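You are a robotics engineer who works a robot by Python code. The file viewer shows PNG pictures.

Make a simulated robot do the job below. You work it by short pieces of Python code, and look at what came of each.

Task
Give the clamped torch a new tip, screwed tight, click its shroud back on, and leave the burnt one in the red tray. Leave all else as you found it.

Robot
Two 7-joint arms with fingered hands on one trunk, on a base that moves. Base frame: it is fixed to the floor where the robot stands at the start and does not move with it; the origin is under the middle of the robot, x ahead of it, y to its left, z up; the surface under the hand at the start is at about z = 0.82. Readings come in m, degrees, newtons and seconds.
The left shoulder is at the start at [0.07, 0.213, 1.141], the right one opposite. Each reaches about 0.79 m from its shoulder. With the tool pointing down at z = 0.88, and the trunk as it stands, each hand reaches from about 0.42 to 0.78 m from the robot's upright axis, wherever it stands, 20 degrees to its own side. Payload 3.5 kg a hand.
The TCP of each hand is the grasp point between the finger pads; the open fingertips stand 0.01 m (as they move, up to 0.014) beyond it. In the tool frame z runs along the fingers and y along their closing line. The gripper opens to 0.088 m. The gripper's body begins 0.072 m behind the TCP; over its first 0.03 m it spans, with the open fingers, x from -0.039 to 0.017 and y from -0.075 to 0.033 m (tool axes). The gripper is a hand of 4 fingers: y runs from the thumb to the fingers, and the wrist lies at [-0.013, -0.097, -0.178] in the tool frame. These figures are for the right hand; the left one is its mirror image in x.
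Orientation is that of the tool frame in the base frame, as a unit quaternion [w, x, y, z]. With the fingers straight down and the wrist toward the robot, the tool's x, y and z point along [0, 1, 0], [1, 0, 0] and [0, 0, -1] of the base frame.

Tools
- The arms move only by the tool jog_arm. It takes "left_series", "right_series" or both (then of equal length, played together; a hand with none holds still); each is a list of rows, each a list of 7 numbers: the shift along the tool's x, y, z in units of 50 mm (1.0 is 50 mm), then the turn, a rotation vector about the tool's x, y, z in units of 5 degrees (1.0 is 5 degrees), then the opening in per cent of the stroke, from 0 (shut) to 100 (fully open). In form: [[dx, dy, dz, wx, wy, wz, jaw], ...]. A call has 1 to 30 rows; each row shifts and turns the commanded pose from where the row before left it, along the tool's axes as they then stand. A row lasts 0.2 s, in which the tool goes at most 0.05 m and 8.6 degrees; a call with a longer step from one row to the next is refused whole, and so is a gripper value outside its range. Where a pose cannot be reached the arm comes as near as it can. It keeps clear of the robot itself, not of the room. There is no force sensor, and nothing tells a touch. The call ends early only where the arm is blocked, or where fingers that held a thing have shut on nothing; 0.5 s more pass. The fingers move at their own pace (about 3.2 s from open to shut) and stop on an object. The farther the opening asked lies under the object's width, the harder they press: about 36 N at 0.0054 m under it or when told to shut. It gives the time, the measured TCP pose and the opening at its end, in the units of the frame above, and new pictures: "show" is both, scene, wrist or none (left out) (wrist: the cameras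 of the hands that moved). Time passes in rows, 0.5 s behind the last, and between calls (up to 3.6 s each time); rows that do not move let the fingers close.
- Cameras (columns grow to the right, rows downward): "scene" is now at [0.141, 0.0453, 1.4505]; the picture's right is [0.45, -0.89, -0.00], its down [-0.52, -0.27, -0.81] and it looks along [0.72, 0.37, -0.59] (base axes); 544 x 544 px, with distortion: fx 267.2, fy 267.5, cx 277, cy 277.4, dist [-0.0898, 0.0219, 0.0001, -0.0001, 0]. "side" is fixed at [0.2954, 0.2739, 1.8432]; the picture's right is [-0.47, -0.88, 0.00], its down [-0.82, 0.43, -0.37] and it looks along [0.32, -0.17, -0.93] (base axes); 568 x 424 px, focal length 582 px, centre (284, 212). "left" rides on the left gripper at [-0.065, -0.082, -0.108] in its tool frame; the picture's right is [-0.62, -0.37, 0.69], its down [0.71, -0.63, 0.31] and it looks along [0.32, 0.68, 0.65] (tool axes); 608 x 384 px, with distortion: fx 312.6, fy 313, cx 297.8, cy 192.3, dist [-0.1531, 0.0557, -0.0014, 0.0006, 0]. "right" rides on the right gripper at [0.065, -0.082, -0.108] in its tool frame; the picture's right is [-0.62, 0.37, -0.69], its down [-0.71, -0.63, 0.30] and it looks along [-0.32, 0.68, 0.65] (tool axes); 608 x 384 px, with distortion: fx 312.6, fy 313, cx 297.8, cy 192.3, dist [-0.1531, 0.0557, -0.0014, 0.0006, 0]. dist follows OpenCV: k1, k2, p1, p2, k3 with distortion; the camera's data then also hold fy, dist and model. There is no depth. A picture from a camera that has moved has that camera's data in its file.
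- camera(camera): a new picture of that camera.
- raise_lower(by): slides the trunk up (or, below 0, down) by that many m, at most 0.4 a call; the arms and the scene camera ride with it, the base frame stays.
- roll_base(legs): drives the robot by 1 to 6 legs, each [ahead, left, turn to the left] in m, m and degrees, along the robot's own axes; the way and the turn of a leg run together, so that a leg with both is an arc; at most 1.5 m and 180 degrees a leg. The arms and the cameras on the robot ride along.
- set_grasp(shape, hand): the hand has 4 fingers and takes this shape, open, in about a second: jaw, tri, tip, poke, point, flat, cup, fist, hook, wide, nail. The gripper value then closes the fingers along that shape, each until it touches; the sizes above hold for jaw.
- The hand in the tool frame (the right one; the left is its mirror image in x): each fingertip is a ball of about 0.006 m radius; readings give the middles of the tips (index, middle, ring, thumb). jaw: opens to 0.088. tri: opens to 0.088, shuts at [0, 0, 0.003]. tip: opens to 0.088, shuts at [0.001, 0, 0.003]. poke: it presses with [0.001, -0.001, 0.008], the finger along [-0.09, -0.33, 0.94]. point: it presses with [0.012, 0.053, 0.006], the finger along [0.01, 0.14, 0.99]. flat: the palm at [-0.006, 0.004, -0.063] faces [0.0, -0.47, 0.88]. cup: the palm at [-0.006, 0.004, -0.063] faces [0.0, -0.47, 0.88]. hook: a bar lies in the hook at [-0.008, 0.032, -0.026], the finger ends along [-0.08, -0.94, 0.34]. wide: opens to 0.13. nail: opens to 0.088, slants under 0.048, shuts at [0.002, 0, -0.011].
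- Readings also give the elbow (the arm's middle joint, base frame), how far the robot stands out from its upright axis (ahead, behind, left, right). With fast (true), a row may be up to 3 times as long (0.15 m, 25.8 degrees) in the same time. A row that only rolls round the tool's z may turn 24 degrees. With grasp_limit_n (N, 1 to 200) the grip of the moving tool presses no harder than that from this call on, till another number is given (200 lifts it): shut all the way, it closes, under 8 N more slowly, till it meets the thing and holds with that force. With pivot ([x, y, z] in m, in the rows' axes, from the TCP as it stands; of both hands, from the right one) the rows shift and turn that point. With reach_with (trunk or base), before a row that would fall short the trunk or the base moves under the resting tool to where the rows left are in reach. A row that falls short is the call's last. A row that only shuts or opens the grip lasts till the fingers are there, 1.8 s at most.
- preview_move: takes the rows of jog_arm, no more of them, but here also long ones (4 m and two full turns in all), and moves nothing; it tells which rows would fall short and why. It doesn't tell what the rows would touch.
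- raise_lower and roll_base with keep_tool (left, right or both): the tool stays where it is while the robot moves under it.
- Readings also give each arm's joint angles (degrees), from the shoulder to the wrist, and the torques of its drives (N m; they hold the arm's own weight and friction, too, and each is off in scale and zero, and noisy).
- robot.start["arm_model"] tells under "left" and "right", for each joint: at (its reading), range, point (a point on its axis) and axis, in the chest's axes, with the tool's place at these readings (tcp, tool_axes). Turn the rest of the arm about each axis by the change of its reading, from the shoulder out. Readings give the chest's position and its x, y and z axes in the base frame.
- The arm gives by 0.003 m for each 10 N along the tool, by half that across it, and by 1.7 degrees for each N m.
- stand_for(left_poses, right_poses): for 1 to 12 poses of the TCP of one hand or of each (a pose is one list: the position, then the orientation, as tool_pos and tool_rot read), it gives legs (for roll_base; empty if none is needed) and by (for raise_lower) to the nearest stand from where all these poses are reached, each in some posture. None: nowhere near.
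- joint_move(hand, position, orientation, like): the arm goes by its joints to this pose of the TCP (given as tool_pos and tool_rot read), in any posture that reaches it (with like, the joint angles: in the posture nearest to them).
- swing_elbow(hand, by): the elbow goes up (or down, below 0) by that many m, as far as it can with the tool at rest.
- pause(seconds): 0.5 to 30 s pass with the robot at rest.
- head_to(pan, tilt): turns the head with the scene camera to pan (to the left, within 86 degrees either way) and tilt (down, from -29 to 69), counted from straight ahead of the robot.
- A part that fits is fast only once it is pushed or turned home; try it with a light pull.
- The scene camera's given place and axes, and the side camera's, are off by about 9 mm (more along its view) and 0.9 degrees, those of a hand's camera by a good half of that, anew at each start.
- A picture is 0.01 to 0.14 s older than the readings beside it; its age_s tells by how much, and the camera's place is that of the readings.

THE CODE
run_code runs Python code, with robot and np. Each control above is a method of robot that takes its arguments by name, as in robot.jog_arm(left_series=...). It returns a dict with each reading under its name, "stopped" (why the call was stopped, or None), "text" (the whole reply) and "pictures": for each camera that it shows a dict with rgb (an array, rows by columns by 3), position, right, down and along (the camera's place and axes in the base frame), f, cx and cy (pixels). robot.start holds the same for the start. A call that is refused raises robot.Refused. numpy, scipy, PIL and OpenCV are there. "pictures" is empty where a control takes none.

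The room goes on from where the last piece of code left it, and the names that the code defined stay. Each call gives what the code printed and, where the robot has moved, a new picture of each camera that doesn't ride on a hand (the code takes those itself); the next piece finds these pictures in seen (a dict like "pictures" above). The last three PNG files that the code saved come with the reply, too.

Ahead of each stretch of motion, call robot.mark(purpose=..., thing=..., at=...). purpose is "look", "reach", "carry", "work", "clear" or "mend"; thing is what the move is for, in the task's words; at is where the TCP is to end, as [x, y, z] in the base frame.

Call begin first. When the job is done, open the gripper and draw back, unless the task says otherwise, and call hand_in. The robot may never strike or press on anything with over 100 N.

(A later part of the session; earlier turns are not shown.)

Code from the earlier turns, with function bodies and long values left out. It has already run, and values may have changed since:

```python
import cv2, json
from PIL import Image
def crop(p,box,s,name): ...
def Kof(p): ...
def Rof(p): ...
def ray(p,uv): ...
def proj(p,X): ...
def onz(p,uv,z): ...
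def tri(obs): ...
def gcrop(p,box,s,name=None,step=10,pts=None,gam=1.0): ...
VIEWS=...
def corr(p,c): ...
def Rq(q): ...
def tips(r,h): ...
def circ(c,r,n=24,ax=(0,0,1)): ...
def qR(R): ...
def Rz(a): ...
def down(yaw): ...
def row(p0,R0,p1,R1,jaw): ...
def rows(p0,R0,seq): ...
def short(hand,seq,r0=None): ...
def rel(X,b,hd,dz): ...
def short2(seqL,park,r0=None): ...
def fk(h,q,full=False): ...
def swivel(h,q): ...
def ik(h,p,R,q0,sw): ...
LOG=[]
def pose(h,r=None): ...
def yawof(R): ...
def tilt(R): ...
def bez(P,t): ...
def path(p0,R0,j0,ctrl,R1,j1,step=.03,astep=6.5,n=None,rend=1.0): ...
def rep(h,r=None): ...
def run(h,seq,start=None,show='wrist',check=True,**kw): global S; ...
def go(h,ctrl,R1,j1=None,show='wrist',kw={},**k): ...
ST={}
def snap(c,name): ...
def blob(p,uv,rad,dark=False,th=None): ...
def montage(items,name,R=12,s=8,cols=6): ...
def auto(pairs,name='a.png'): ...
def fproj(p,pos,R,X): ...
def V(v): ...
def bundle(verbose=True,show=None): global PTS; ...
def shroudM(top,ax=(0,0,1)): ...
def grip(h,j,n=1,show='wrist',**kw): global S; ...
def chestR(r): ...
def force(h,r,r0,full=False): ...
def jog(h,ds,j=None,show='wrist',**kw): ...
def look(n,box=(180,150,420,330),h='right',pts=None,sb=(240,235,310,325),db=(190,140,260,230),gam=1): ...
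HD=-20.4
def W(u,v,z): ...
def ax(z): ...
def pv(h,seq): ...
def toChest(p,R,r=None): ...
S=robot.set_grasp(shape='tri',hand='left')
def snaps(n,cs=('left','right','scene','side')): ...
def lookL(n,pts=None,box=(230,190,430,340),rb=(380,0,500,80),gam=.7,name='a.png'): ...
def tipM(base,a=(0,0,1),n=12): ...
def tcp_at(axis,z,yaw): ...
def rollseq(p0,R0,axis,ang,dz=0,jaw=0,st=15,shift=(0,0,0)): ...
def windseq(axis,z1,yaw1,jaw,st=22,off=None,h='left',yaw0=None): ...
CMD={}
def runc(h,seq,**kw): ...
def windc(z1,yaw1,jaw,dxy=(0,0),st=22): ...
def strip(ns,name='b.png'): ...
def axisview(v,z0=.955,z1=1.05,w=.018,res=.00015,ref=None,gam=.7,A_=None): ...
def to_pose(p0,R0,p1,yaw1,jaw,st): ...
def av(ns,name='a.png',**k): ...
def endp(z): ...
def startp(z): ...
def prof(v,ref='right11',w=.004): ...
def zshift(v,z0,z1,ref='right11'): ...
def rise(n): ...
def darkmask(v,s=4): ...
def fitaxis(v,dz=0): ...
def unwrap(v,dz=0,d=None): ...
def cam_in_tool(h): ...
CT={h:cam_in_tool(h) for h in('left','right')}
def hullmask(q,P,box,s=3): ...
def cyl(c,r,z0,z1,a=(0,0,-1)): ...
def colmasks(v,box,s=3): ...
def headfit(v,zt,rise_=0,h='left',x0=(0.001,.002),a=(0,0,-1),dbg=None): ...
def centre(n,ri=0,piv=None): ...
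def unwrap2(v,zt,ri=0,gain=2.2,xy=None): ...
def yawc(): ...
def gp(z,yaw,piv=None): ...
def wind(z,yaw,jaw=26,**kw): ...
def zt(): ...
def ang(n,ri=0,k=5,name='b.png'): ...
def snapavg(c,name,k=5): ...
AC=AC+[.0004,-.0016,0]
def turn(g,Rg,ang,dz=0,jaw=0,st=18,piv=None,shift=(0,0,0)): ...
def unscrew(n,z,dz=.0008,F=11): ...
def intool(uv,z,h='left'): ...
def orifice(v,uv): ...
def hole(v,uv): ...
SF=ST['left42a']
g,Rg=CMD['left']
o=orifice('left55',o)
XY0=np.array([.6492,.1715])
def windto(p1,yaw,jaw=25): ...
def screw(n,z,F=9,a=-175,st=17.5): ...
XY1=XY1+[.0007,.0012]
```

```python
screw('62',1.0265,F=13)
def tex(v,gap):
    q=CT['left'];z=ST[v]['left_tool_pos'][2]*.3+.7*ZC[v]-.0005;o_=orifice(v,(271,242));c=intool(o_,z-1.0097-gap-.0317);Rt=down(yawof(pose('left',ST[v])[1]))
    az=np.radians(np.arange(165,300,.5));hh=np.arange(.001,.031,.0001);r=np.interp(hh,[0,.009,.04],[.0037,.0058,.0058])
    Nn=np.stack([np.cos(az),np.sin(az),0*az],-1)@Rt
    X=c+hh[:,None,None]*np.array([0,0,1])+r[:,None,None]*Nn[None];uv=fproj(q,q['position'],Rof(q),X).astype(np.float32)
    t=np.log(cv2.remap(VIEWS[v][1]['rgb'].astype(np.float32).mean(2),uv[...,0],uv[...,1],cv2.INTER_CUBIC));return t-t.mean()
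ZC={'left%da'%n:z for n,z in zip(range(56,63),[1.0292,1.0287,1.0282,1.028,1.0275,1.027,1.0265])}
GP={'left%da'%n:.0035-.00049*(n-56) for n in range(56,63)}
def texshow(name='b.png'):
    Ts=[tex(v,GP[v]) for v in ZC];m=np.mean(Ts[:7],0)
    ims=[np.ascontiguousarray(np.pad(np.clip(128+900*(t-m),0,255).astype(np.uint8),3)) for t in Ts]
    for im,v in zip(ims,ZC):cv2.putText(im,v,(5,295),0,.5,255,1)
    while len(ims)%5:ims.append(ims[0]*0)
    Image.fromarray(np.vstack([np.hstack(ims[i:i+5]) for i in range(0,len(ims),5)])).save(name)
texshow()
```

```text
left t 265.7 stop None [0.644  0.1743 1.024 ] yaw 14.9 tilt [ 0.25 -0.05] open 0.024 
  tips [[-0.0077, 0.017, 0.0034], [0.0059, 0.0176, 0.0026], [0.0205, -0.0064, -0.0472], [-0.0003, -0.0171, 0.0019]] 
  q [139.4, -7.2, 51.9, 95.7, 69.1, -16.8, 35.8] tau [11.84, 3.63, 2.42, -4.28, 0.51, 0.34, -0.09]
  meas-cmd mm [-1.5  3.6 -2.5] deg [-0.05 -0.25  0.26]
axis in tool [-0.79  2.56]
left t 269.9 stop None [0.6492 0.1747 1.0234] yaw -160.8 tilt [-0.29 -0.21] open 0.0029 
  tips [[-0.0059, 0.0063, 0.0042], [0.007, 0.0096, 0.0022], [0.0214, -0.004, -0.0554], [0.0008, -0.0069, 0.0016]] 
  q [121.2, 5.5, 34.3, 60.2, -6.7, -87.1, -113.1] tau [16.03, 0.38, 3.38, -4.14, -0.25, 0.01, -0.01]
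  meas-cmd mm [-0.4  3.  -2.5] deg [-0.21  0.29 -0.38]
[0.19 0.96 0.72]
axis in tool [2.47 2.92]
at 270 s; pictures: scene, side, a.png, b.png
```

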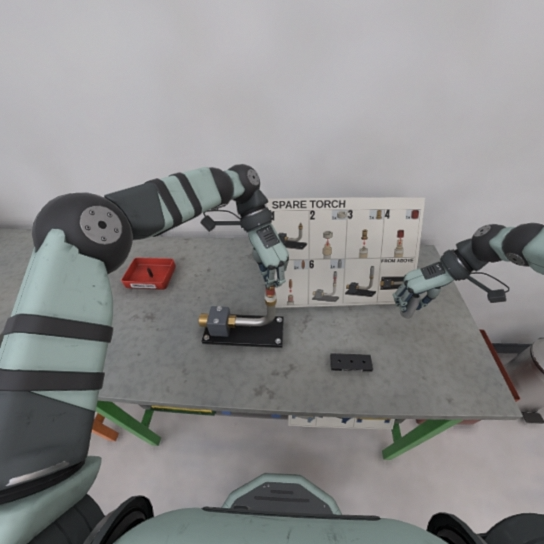

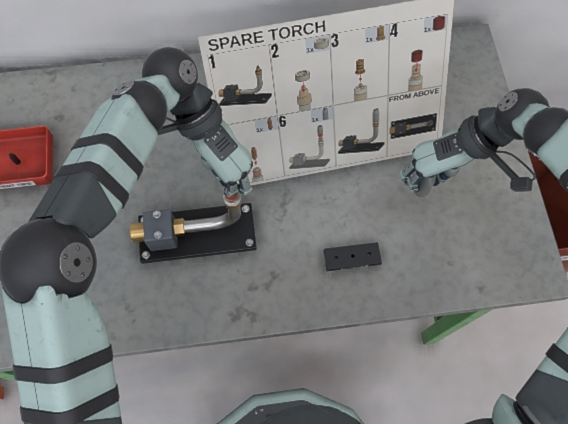

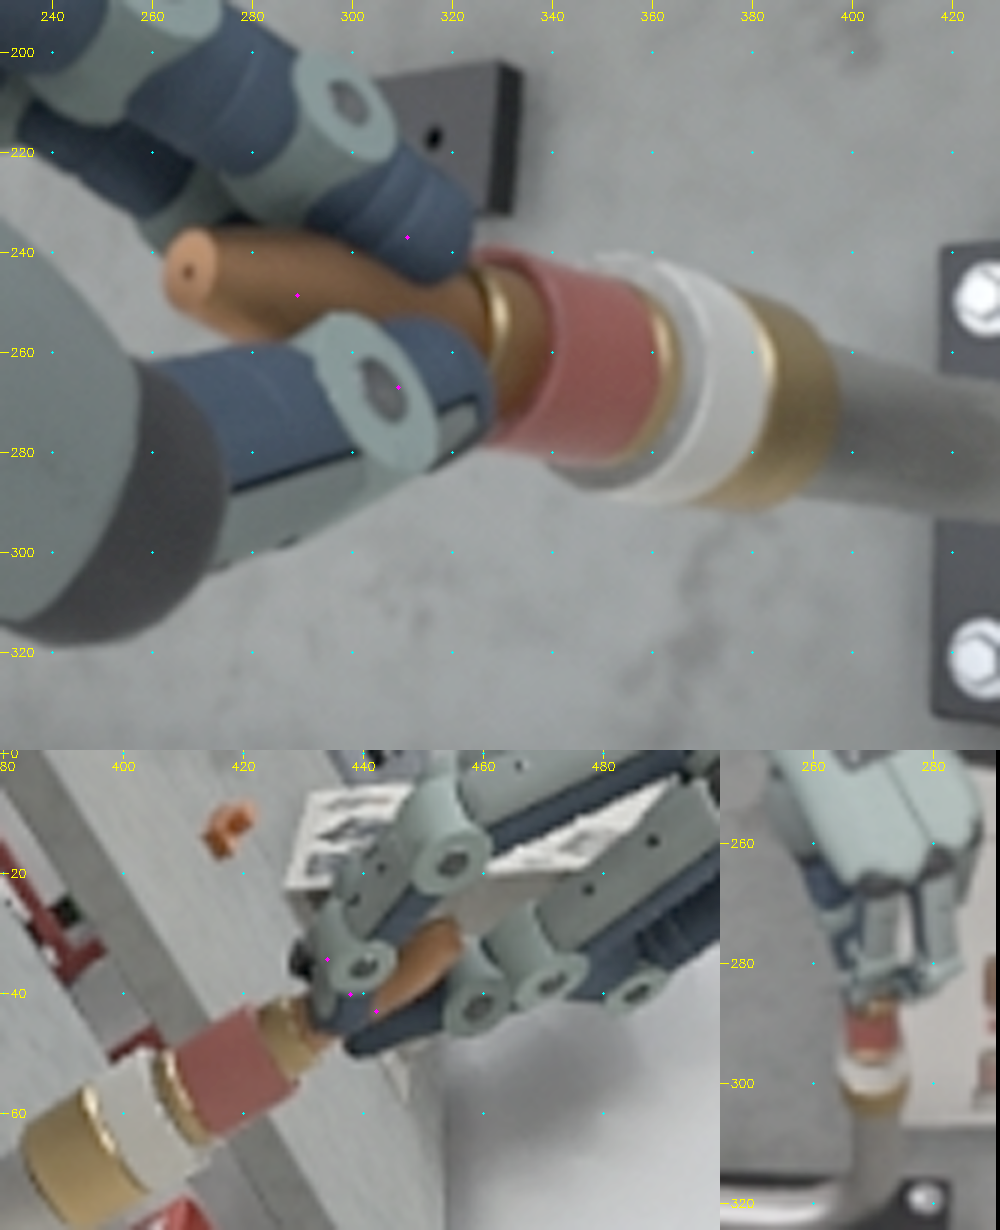

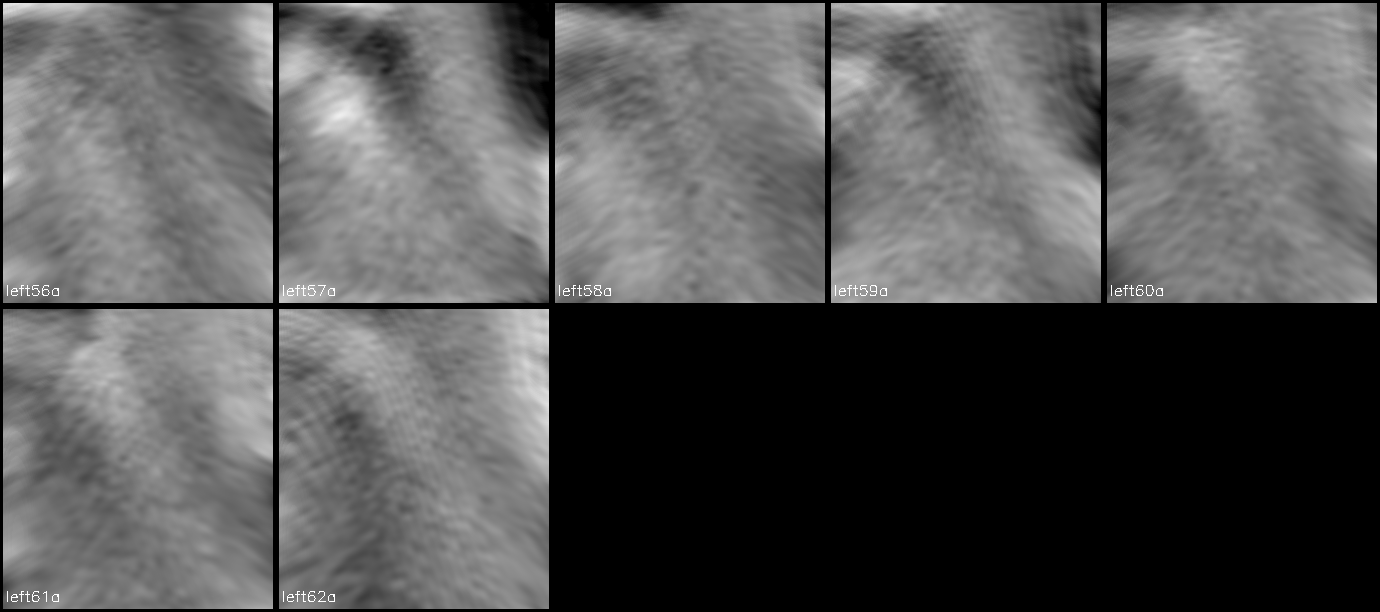

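```python
print([k for k in robot.camera(camera='left')])
windto(np.r_[XY1+[0,-.0007],1.0275],HD+35);SE=S;g0=CMD['left'][0];g,Rg=centre('63a');snapavg('right','right63a');snapavg('left','left63a');g=g0+(g-g0)*.7
runc('left',[(g,Rg,25),(g,Rg,0)],grasp_limit_n=17);centre('63b');print(force('left',S,SE,True));lookL('63b',name='b.png')
G63=g
runc('left',turn(g,Rg,-60,dz=-.0002,st=10));centre('63c');lookL('63c')
av(['34r','61a','62a','63a'],'c.png',w=.013,z0=.998,z1=1.05,res=.00007)
```

```text
['stopped', 'text', 'taken', 'pictures']
left t 273.3 stop None [0.6433 0.172  1.0244] yaw 14.9 tilt [0. 0.] open 0.0208 
  tips [[-0.007, 0.0172, 0.0037], [0.0074, 0.0175, 0.0033], [0.0219, -0.0061, -0.0467], [-0.0008, -0.0166, 0.0032]] 
  q [138.9, -7.3, 52.5, 95.0, 69.9, -16.8, 35.5] tau [11.38, 3.76, 2.35, -4.18, 0.5, 0.33, -0.07]
  meas-cmd mm [-2.2  2.  -3.1] deg [0.   0.   0.26]
axis in tool [1.33 3.87]
left t 275.8 stop None [0.6465 0.1727 1.0229] yaw 14.5 tilt [0.16 0.02] open 0.0035 
  tips [[-0.0085, 0.0052, 0.0043], [0.0088, 0.0066, 0.0031], [0.0212, -0.0039, -0.0538], [0.0005, -0.0091, 0.0026]] 
  q [139.0, -6.9, 52.3, 95.5, 69.6, -16.5, 35.3] tau [12.95, 5.47, 1.89, -3.47, 1.41, 0.31, -0.07]
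  meas-cmd mm [ 0.3  1.8 -4.6] deg [ 0.02 -0.16 -0.06]
axis in tool [0.99 2.4 ]
[ 0.72 -3.19 -2.98 -0.04]
left t 277.5 stop None [0.6434 0.1779 1.0238] yaw -45.7 tilt [ 0.4  -0.08] open 0.0015 
  tips [[-0.0091, 0.0034, 0.0034], [0.0084, 0.0045, 0.002], [0.0212, -0.0032, -0.0546], [-0.0025, -0.0037, 0.0014]] 
  q [140.0, 19.3, 48.6, 111.5, 36.5, -2.0, -23.2] tau [12.69, 1.05, 4.19, -5.9, -0.08, 1.06, -0.03]
  meas-cmd mm [-3.2  4.4 -3.5] deg [-0.08 -0.41 -0.29]
axis in tool [0.57 7.56]
at 277 s; pictures: scene, side, b.png, a.png, c.png
```

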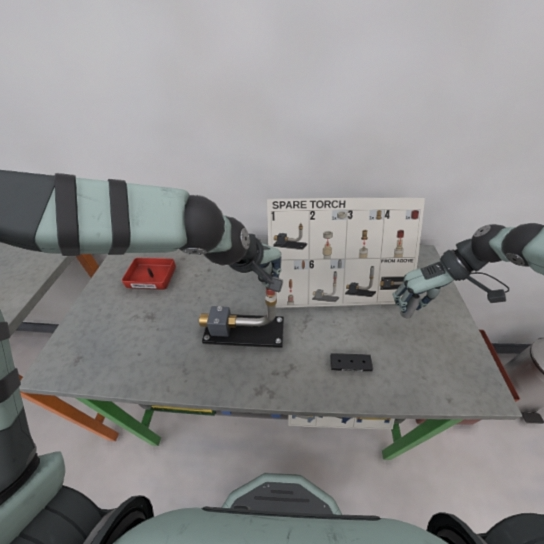

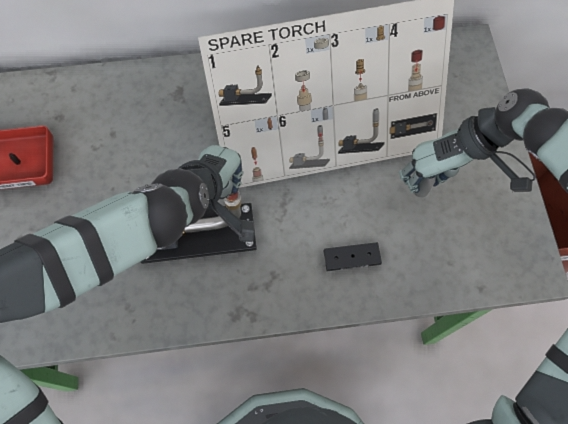

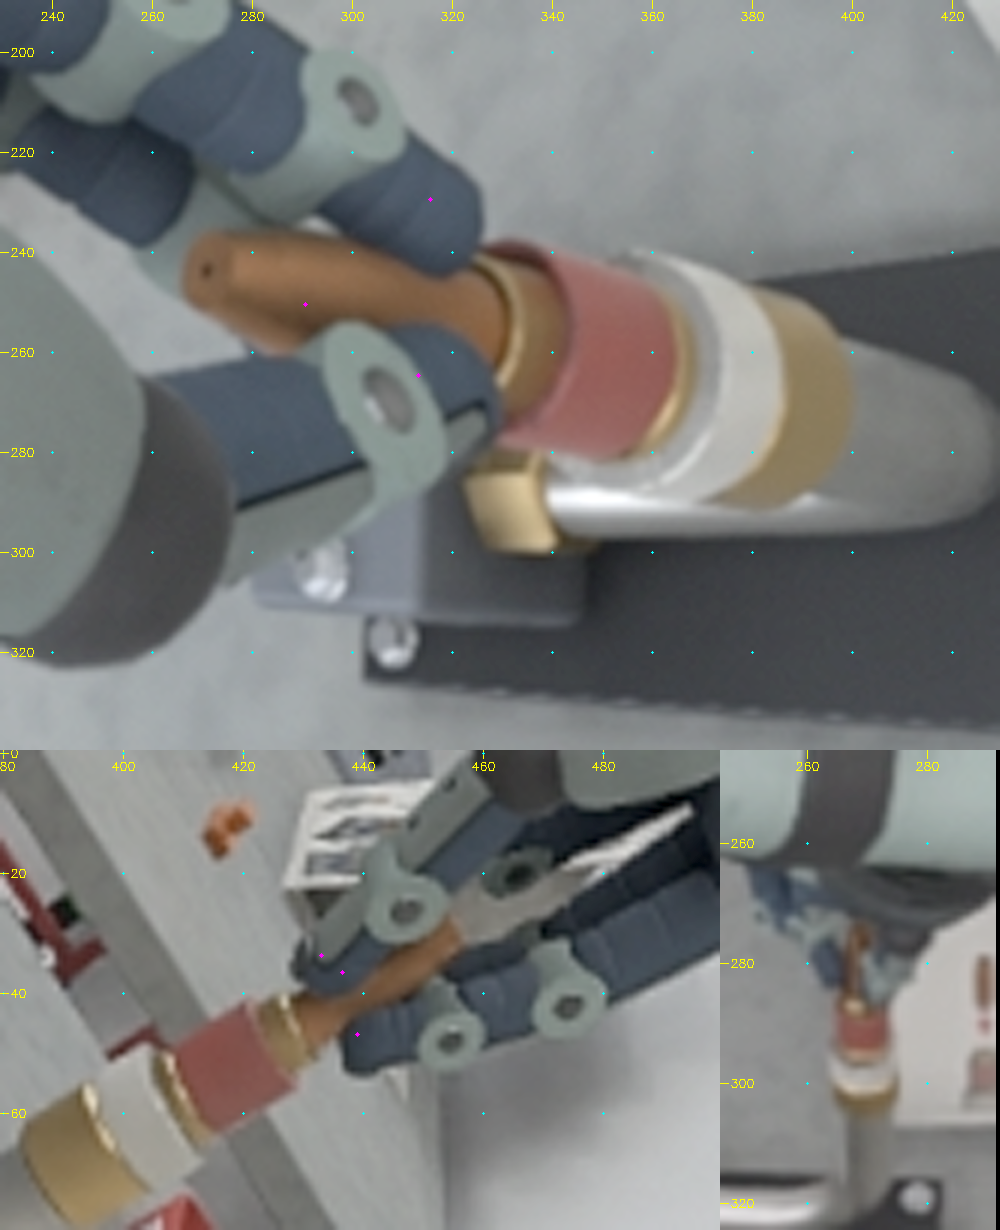

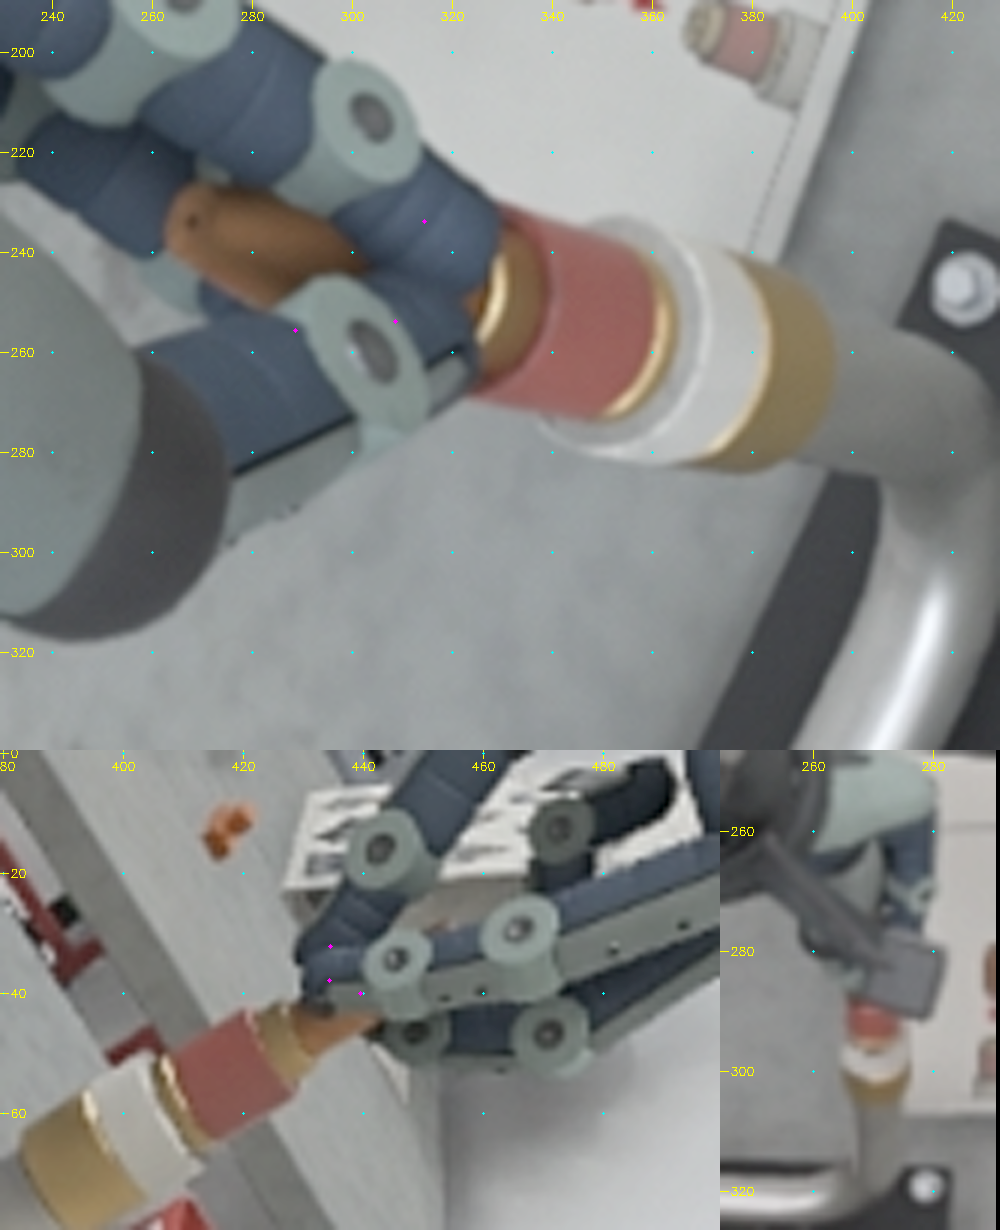

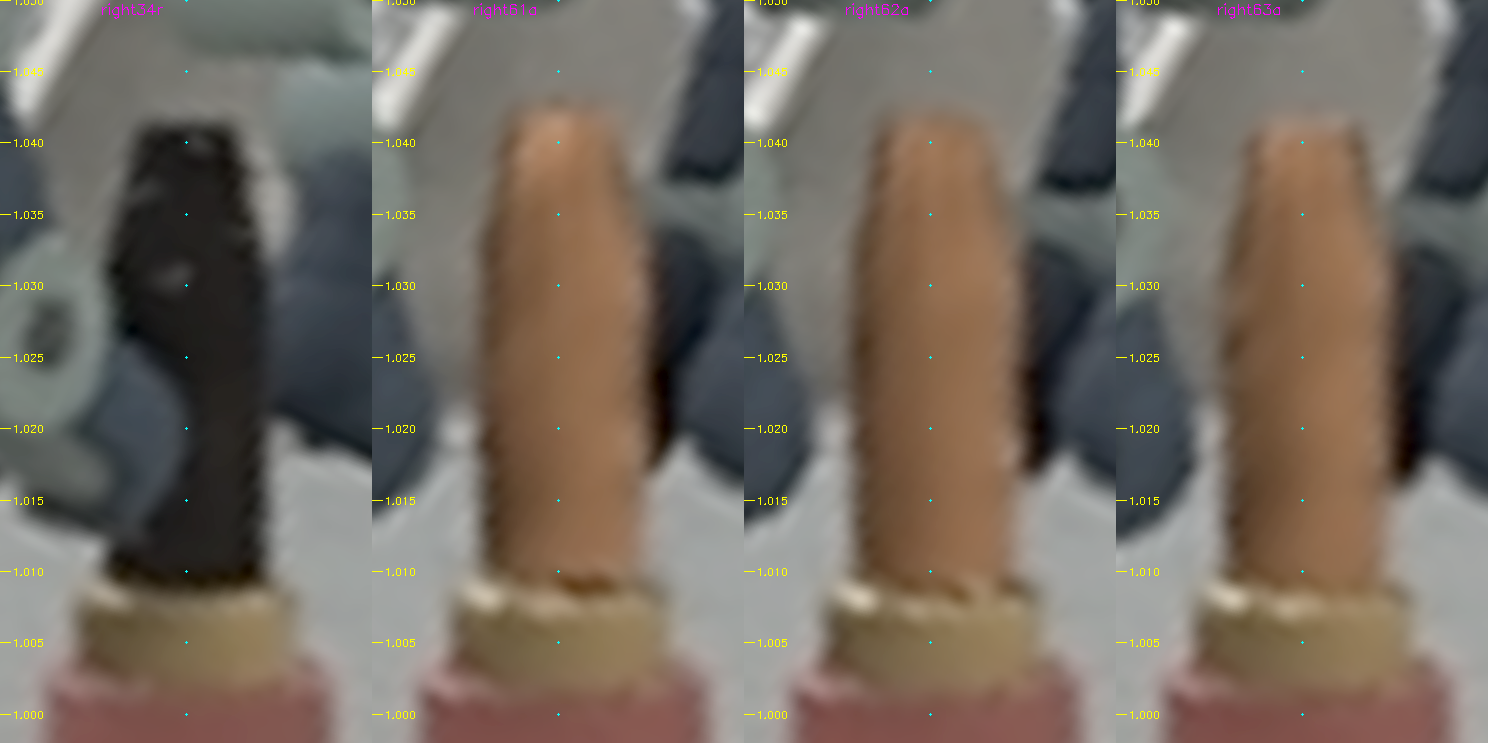

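```python
S63=S
def zt(): return .5*(S['left_tool_pos'][2]+CMD['left'][0][2]-.0034)
runc('left',[(*CMD['left'],25)]);print('load was',force('left',S63,S,True));SO=S
g0=CMD['left'][0];g,Rg=centre('64a');g=g0+(g-g0)*.7+[0,0,.0012]
runc('left',[(g,Rg,25),(g,Rg,0)],grasp_limit_n=14);centre('64b');print(force('left',S,SO,True));lookL('64b',name='b.png');S64b=S
runc('left',turn(g,Rg,-24,st=6));centre('64c');lookL('64c')
```

```text
left t 279.7 stop None [0.6465 0.1759 1.0242] yaw -45.3 tilt [ 0.26 -0.02] open 0.0225 
  tips [[-0.0071, 0.0165, 0.0044], [0.0066, 0.017, 0.0029], [0.0224, -0.0058, -0.047], [0.0003, -0.0176, 0.0035]] 
  q [139.8, 19.0, 48.6, 110.9, 36.6, -2.2, -23.0] tau [11.05, 0.23, 4.33, -3.96, -0.3, 0.43, -0.07]
  meas-cmd mm [-0.1  2.4 -3.1] deg [-0.02 -0.26  0.07]
load was [-2.53 -0.41 -3.24 -0.08]
axis in tool [0.03 4.49]
left t 282.2 stop None [0.6471 0.1757 1.0237] yaw -45.3 tilt [0.11 0.04] open 0.0047 
  tips [[-0.0067, 0.0097, 0.0041], [0.0077, 0.0047, 0.0014], [0.0202, -0.0039, -0.0528], [0.0013, -0.0075, 0.0017]] 
  q [139.9, 19.0, 48.6, 110.7, 36.6, -2.3, -23.0] tau [12.78, 0.26, 5.04, -3.59, -0.34, 0.33, -0.01]
  meas-cmd mm [-0.3  3.3 -4.8] deg [ 0.04 -0.11  0.07]
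axis in tool [-0.36  3.3 ]
[ 2.39 -1.83 -3.68 -0.06]
left t 283.4 stop None [0.6473 0.1769 1.0243] yaw -69.5 tilt [0. 0.] open 0.002 
  tips [[-0.0081, 0.0104, 0.0046], [0.0077, 0.0047, 0.0014], [0.0215, -0.0043, -0.0548], [0.0, -0.0074, 0.0016]] 
  q [137.4, 24.7, 45.7, 106.2, 24.2, -14.0, -50.0] tau [13.46, 0.07, 5.83, -3.74, -0.95, 0.04, -0.04]
  meas-cmd mm [-0.9  3.8 -4.2] deg [ 0.    0.   -0.09]
axis in tool [-0.47  4.12]
at 283 s; pictures: scene, side, b.png, a.png
```

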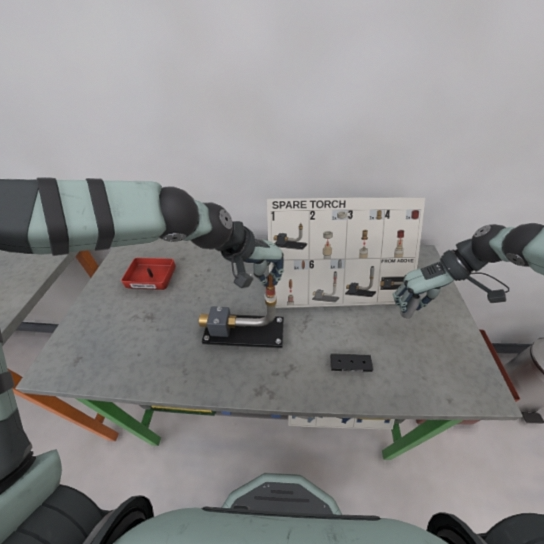

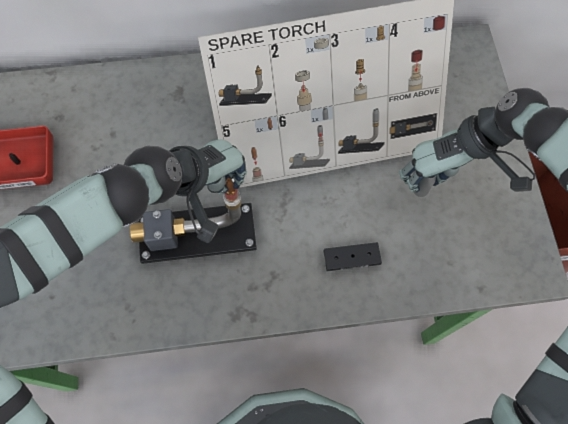

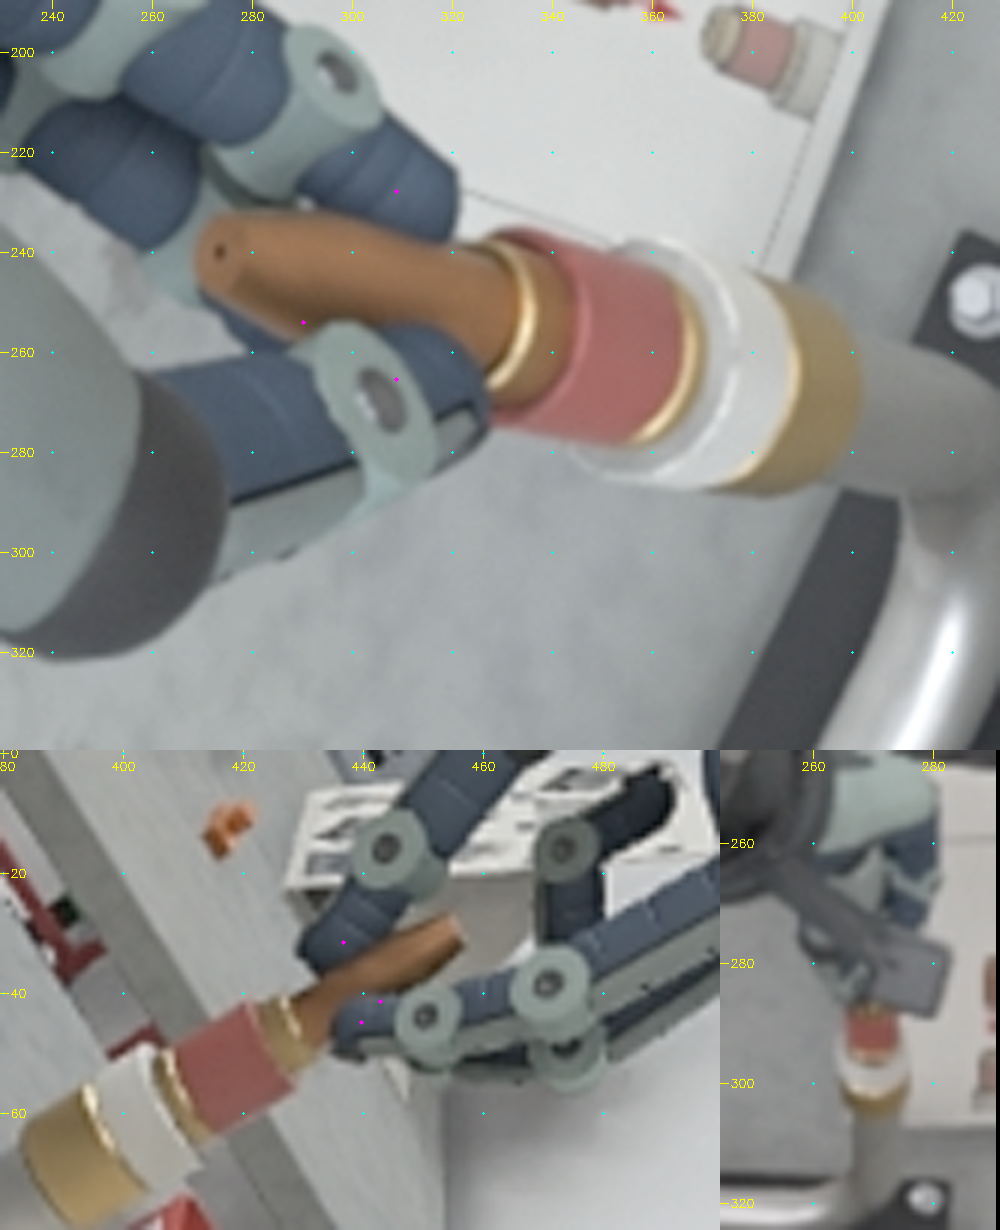

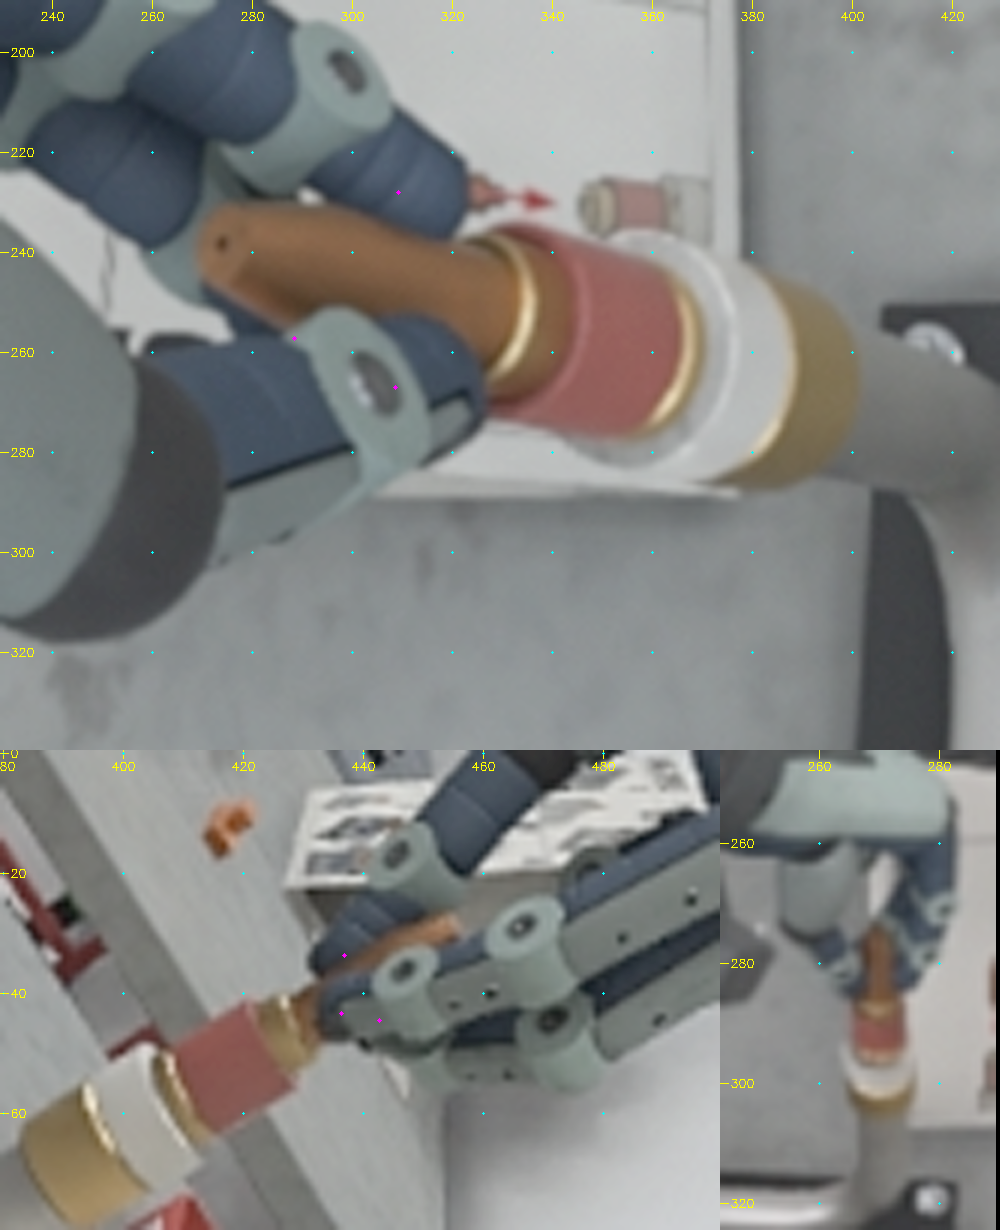

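```python
g,Rg=CMD['left']
runc('left',turn(g,Rg,-45,st=7.5,dz=-.0012));centre('64d');lookL('64d')
```

```text
left t 285.1 stop None [0.6486 0.1772 1.024 ] yaw -114.5 tilt [ 0.2  -0.16] open 0.0006 
  tips [[-0.0081, 0.011, 0.0048], [0.0084, 0.0034, 0.002], [0.0213, -0.0032, -0.055], [-0.0031, -0.0056, 0.0016]] 
  q [130.1, 20.9, 41.7, 86.7, 10.1, -49.5, -88.1] tau [13.77, -0.78, 5.29, -3.19, -0.72, -0.65, 0.08]
  meas-cmd mm [-1.6  3.9 -3.3] deg [-0.16 -0.2  -0.09]
axis in tool [-0.08  5.24]
at 285 s; pictures: scene, side, a.png
```

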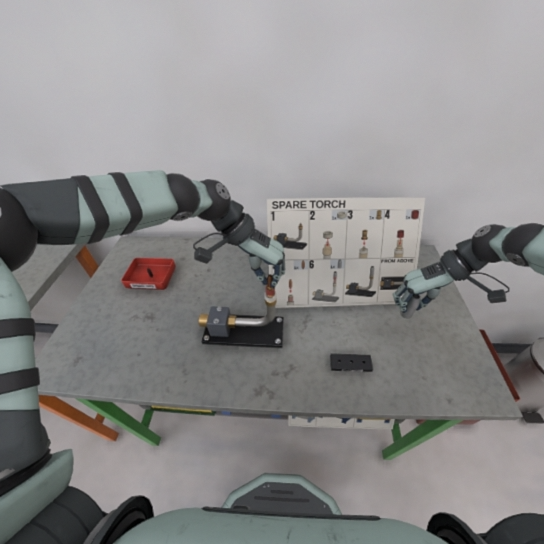

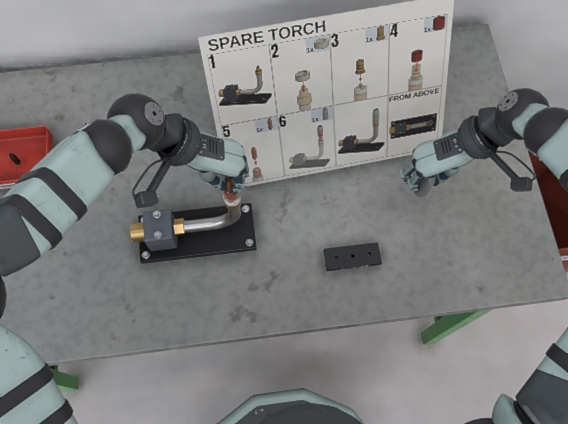

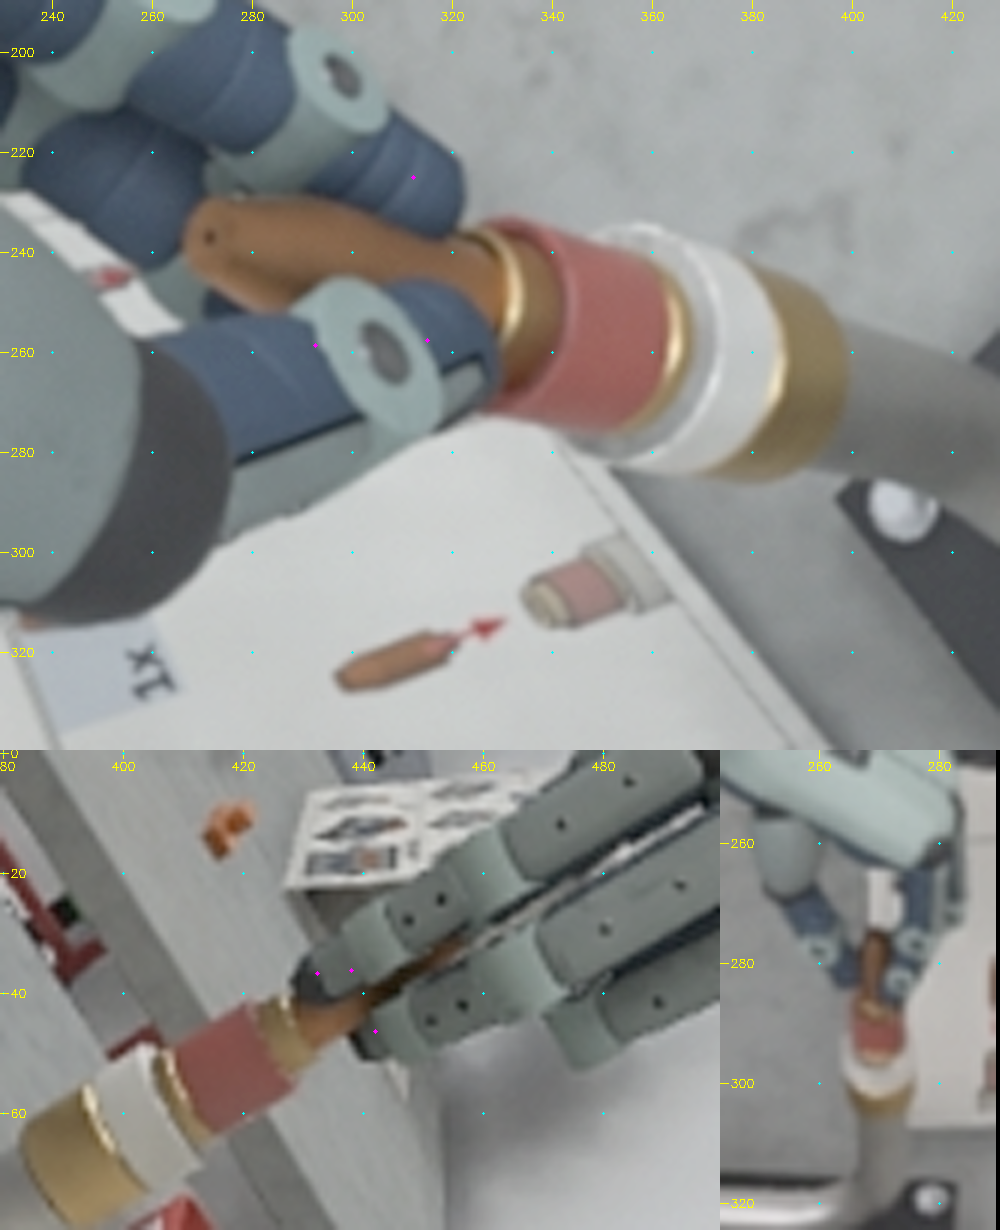

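```python
import inspect
print(list(VIEWS)[-24:])
snaps('80');lookL('80')
av(['80'],'b.png')
Image.fromarray(np.hstack([VIEWS[v][1]['rgb'] for v in ('right10','right80')])).save('c.png')
print(yawc(),CMD['left'][0])
for r in LOG[-8:]: print(r['t'],r['left_tool_pos'],round(yawof(Rq(r['left_tool_rot'])),1),r['left_opening'],np.array(r['left_fingertips'])[[0,1,3],:2].tolist(),r['left_joint torques'][-1], r['right_opening'])
```

```text
['left63b', 'right63b', 'scene63b', 'side63b', 'left63c', 'right63c', 'scene63c', 'side63c', 'left64a', 'right64a', 'scene64a', 'side64a', 'left64b', 'right64b', 'scene64b', 'side64b', 'left64c', 'right64c', 'scene64c', 'side64c', 'left64d', 'right64d', 'scene64d', 'side64d']
-114.39999999999999 [0.65021422 0.17328449 1.0273    ]
269.9 [0.6492, 0.1747, 1.0234] -160.8 0.0029 [[-0.0059, 0.0063], [0.007, 0.0096], [0.0008, -0.0069]] -0.01 0.0199
273.3 [0.6433, 0.172, 1.0244] 14.9 0.0208 [[-0.007, 0.0172], [0.0074, 0.0175], [-0.0008, -0.0166]] -0.07 0.0199
275.8 [0.6465, 0.1727, 1.0229] 14.5 0.0035 [[-0.0085, 0.0052], [0.0088, 0.0066], [0.0005, -0.0091]] -0.07 0.0192
277.5 [0.6434, 0.1779, 1.0238] -45.7 0.0015 [[-0.0091, 0.0034], [0.0084, 0.0045], [-0.0025, -0.0037]] -0.03 0.0192
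279.7 [0.6465, 0.1759, 1.0242] -45.3 0.0225 [[-0.0071, 0.0165], [0.0066, 0.017], [0.0003, -0.0176]] -0.07 0.0192
282.2 [0.6471, 0.1757, 1.0237] -45.3 0.0047 [[-0.0067, 0.0097], [0.0077, 0.0047], [0.0013, -0.0075]] -0.01 0.019
283.4 [0.6473, 0.1769, 1.0243] -69.5 0.002 [[-0.0081, 0.0104], [0.0077, 0.0047], [0.0, -0.0074]] -0.04 0.019
285.1 [0.6486, 0.1772, 1.024] -114.5 0.0006 [[-0.0081, 0.011], [0.0084, 0.0034], [-0.0031, -0.0056]] 0.08 0.019
at 285 s; pictures: a.png, b.png, c.png
```

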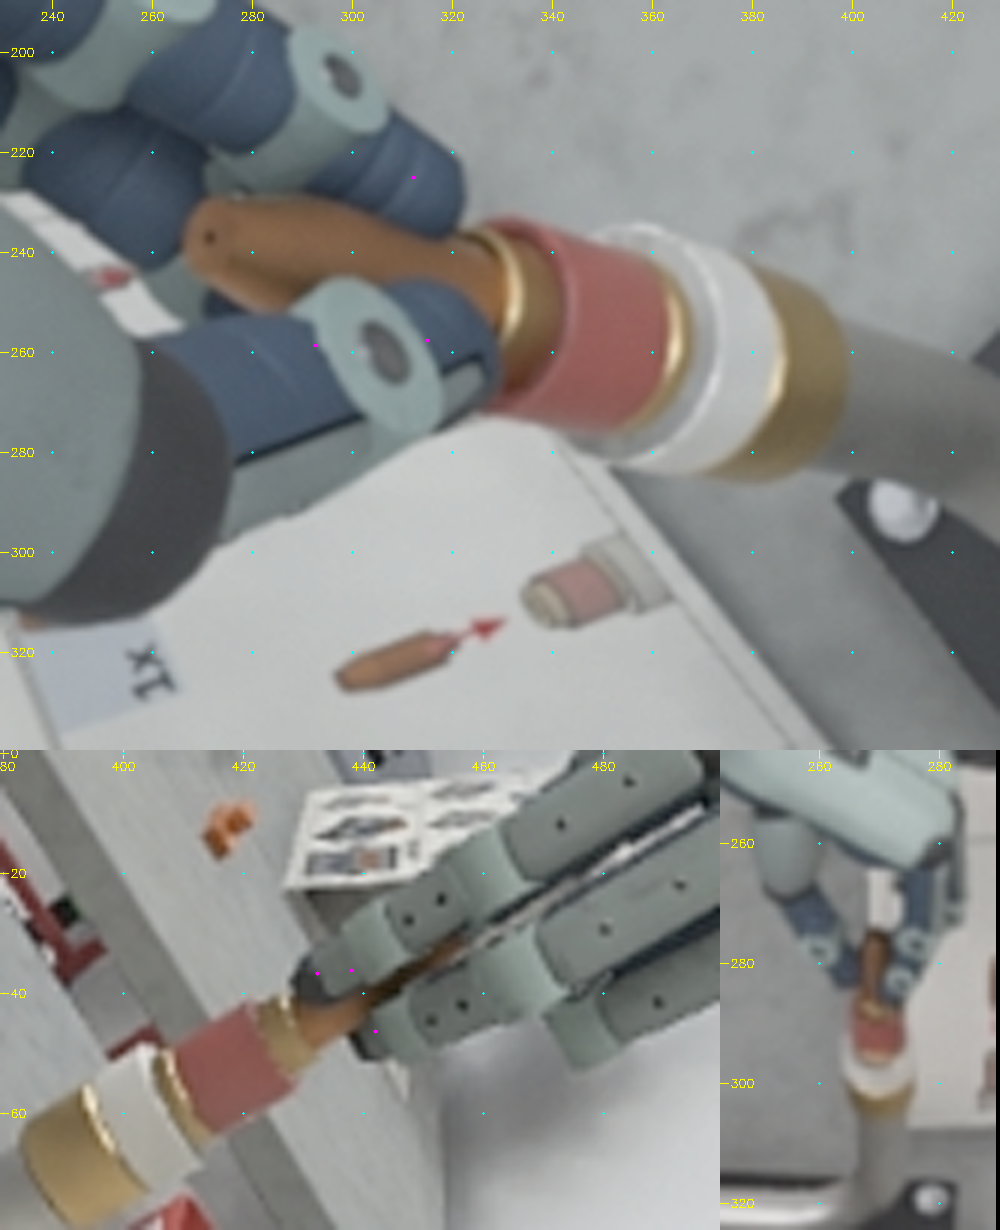

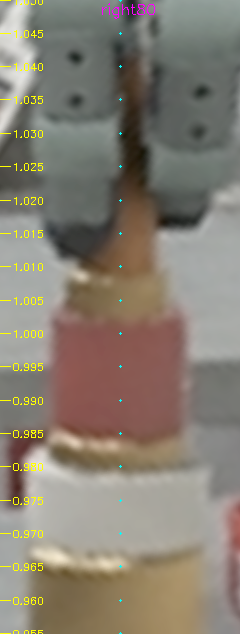

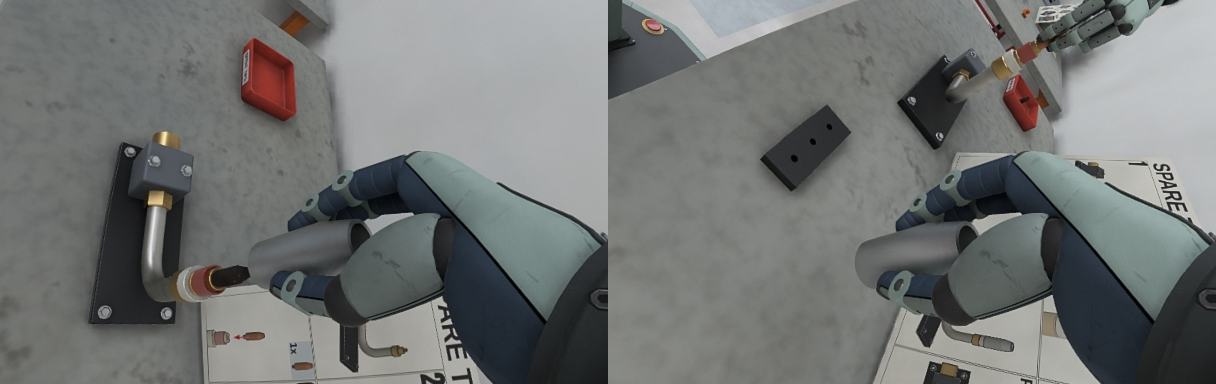

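```python
rv=[v for v in VIEWS if v.startswith('right')]
print([(v,ST[v]['t'],ST[v]['right_opening']) for v in rv if v in ST])
sel=['right10','right11',rv[len(rv)//2],rv[-12],rv[-5],'right80']
ims=[gcrop(VIEWS[v][1],(230,190,400,320),4,step=20,gam=.8) for v in sel]
for i,v in zip(ims,sel): cv2.putText(i,v,(300,50),0,.7,(255,0,255),2)
Image.fromarray(np.vstack([np.hstack(ims[:2]),np.hstack(ims[2:4]),np.hstack(ims[4:])])).save('a.png')
for v in sel: print(v,ST[v]['t'],ST[v]['right_fingertips'])
```

```text
[('right1', 3.8, 0.0876), ('right2', 8.1, 0.0553), ('right3', 9.4, 0.0419), ('right4', 11.1, 0.0188), ('right5', 12.6, 0.0043), ('right6', 15.4, 0.0472), ('right7', 16.6, 0.0473), ('right8', 18.7, 0.0202), ('right9', 20.0, 0.0202), ('right10', 21.7, 0.0201), ('right11', 25.3, 0.0201), ('right12', 31.3, 0.0199), ('right13', 32.4, 0.0199), ('right14', 34.1, 0.0199), ('right15', 35.5, 0.0199), ('right16', 38.6, 0.0199), ('right17', 42.6, 0.0199), ('right18', 45.0, 0.0202), ('right19', 47.5, 0.0199), ('right20', 49.1, 0.0199), ('right21', 51.7, 0.0199), ('right22', 55.6, 0.0183), ('right23', 56.4, 0.0187), ('right24a', 59.5, 0.0185), ('right24', 63.2, 0.0185), ('right25a', 66.6, 0.0185), ('right25', 70.1, 0.019), ('right26', 72.6, 0.019), ('right27a', 75.8, 0.019), ('right27', 79.5, 0.019), ('right28a', 83.1, 0.019), ('right28', 87.2, 0.0197), ('right29a', 91.1, 0.0192), ('right29', 94.8, 0.0199), ('right30a', 98.8, 0.0199), ('right30b', 100.9, 0.0199), ('right30c', 103.0, 0.0201), ('right30', 104.7, 0.0195), ('right31', 107.0, 0.0194), ('right32a', 107.9, 0.0194), ('right32b', 109.8, 0.0199), ('right32', 111.7, 0.0199), ('right33a', 115.8, 0.0204), ('right33b', 117.5, 0.0204), ('right33c', 119.5, 0.0204), ('right33', 121.8, 0.0204), ('right34a', 123.7, 0.0204), ('right34r',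 123.7, 0.0204), ('right34b', 125.6, 0.0204), ('right34', 128.4, 0.0204), ('right35a', 131.8, 0.0204), ('right35', 135.6, 0.02), ('right36a', 139.1, 0.0186), ('right36', 142.9, 0.0189), ('right37a', 146.1, 0.019), ('right37', 150.0, 0.019), ('right38a', 154.1, 0.019), ('right38', 157.7, 0.0184), ('right39a', 161.1, 0.0187), ('right39', 165.1, 0.0189), ('right40a', 168.4, 0.019), ('right40', 172.4, 0.019), ('right41a', 175.8, 0.019), ('right41', 180.2, 0.019), ('right42a', 183.5, 0.019), ('right42', 187.9, 0.019), ('right43', 189.3, 0.019), ('right44', 194.1, 0.0192), ('right45', 197.7, 0.0195), ('right46', 203.3, 0.0188), ('right47', 205.3, 0.0189), ('right48', 205.9, 0.0189), ('right49', 207.6, 0.0189), ('right50', 208.9, 0.0189), ('right51', 212.2, 0.0188), ('right52', 213.0, 0.0188), ('right53', 214.3, 0.0188), ('right54', 217.1, 0.0188), ('right55', 217.7, 0.0188), ('right56a', 221.8, 0.0202), ('right56', 225.6, 0.0199), ('right57a', 228.9, 0.0199), ('right57', 233.1, 0.0193), ('right58a', 236.6, 0.0199), ('right58', 240.6, 0.0206), ('right59a', 243.9, 0.0198), ('right59', 247.7, 0.0203), ('right60a', 251.1, 0.0203), ('right60', 254.8, 0.0203), ('right61a', 258.3, 0.0199), ('right61', 262.3, 0.0201), ('right62a', 265.7, 0.02), ('right62', 269.9, 0.0199), ('right63a', 273.3, 0.0199), ('right63b', 275.8, 0.0192), ('right63c', 277.5, 0.0192), ('right64a', 279.7, 0.0192), ('right64b', 282.2, 0.019), ('right64c', 283.4, 0.019), ('right64d', 285.1, 0.019), ('right80', 285.1, 0.019)]
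right10 21.7 [[0.007, 0.0155, 0.0037], [-0.0078, 0.0155, 0.0021], [-0.0209, -0.0031, -0.0545], [-0.0006, -0.0169, 0.002]]
right11 25.3 [[0.007, 0.0155, 0.0037], [-0.0078, 0.0155, 0.0021], [-0.0209, -0.0031, -0.0545], [-0.0006, -0.0169, 0.002]]
right35a 131.8 [[0.0061, 0.0144, 0.0027], [-0.0064, 0.0156, 0.0034], [-0.0209, -0.0031, -0.0545], [0.0004, -0.0168, 0.0019]]
right61a 258.3 [[0.0082, 0.0154, 0.0031], [-0.0077, 0.0157, 0.0031], [-0.0209, -0.0031, -0.0545], [0.0005, -0.0168, 0.0026]]
right64a 279.7 [[0.0081, 0.0151, 0.0032], [-0.0086, 0.0165, 0.0025], [-0.0209, -0.0031, -0.0545], [-0.0002, -0.0162, 0.0019]]
right80 285.1 [[0.0081, 0.0151, 0.0032], [-0.0086, 0.0165, 0.0025], [-0.0209, -0.0031, -0.0545], [-0.0001, -0.0173, 0.003]]
at 285 s; pictures: a.png
```

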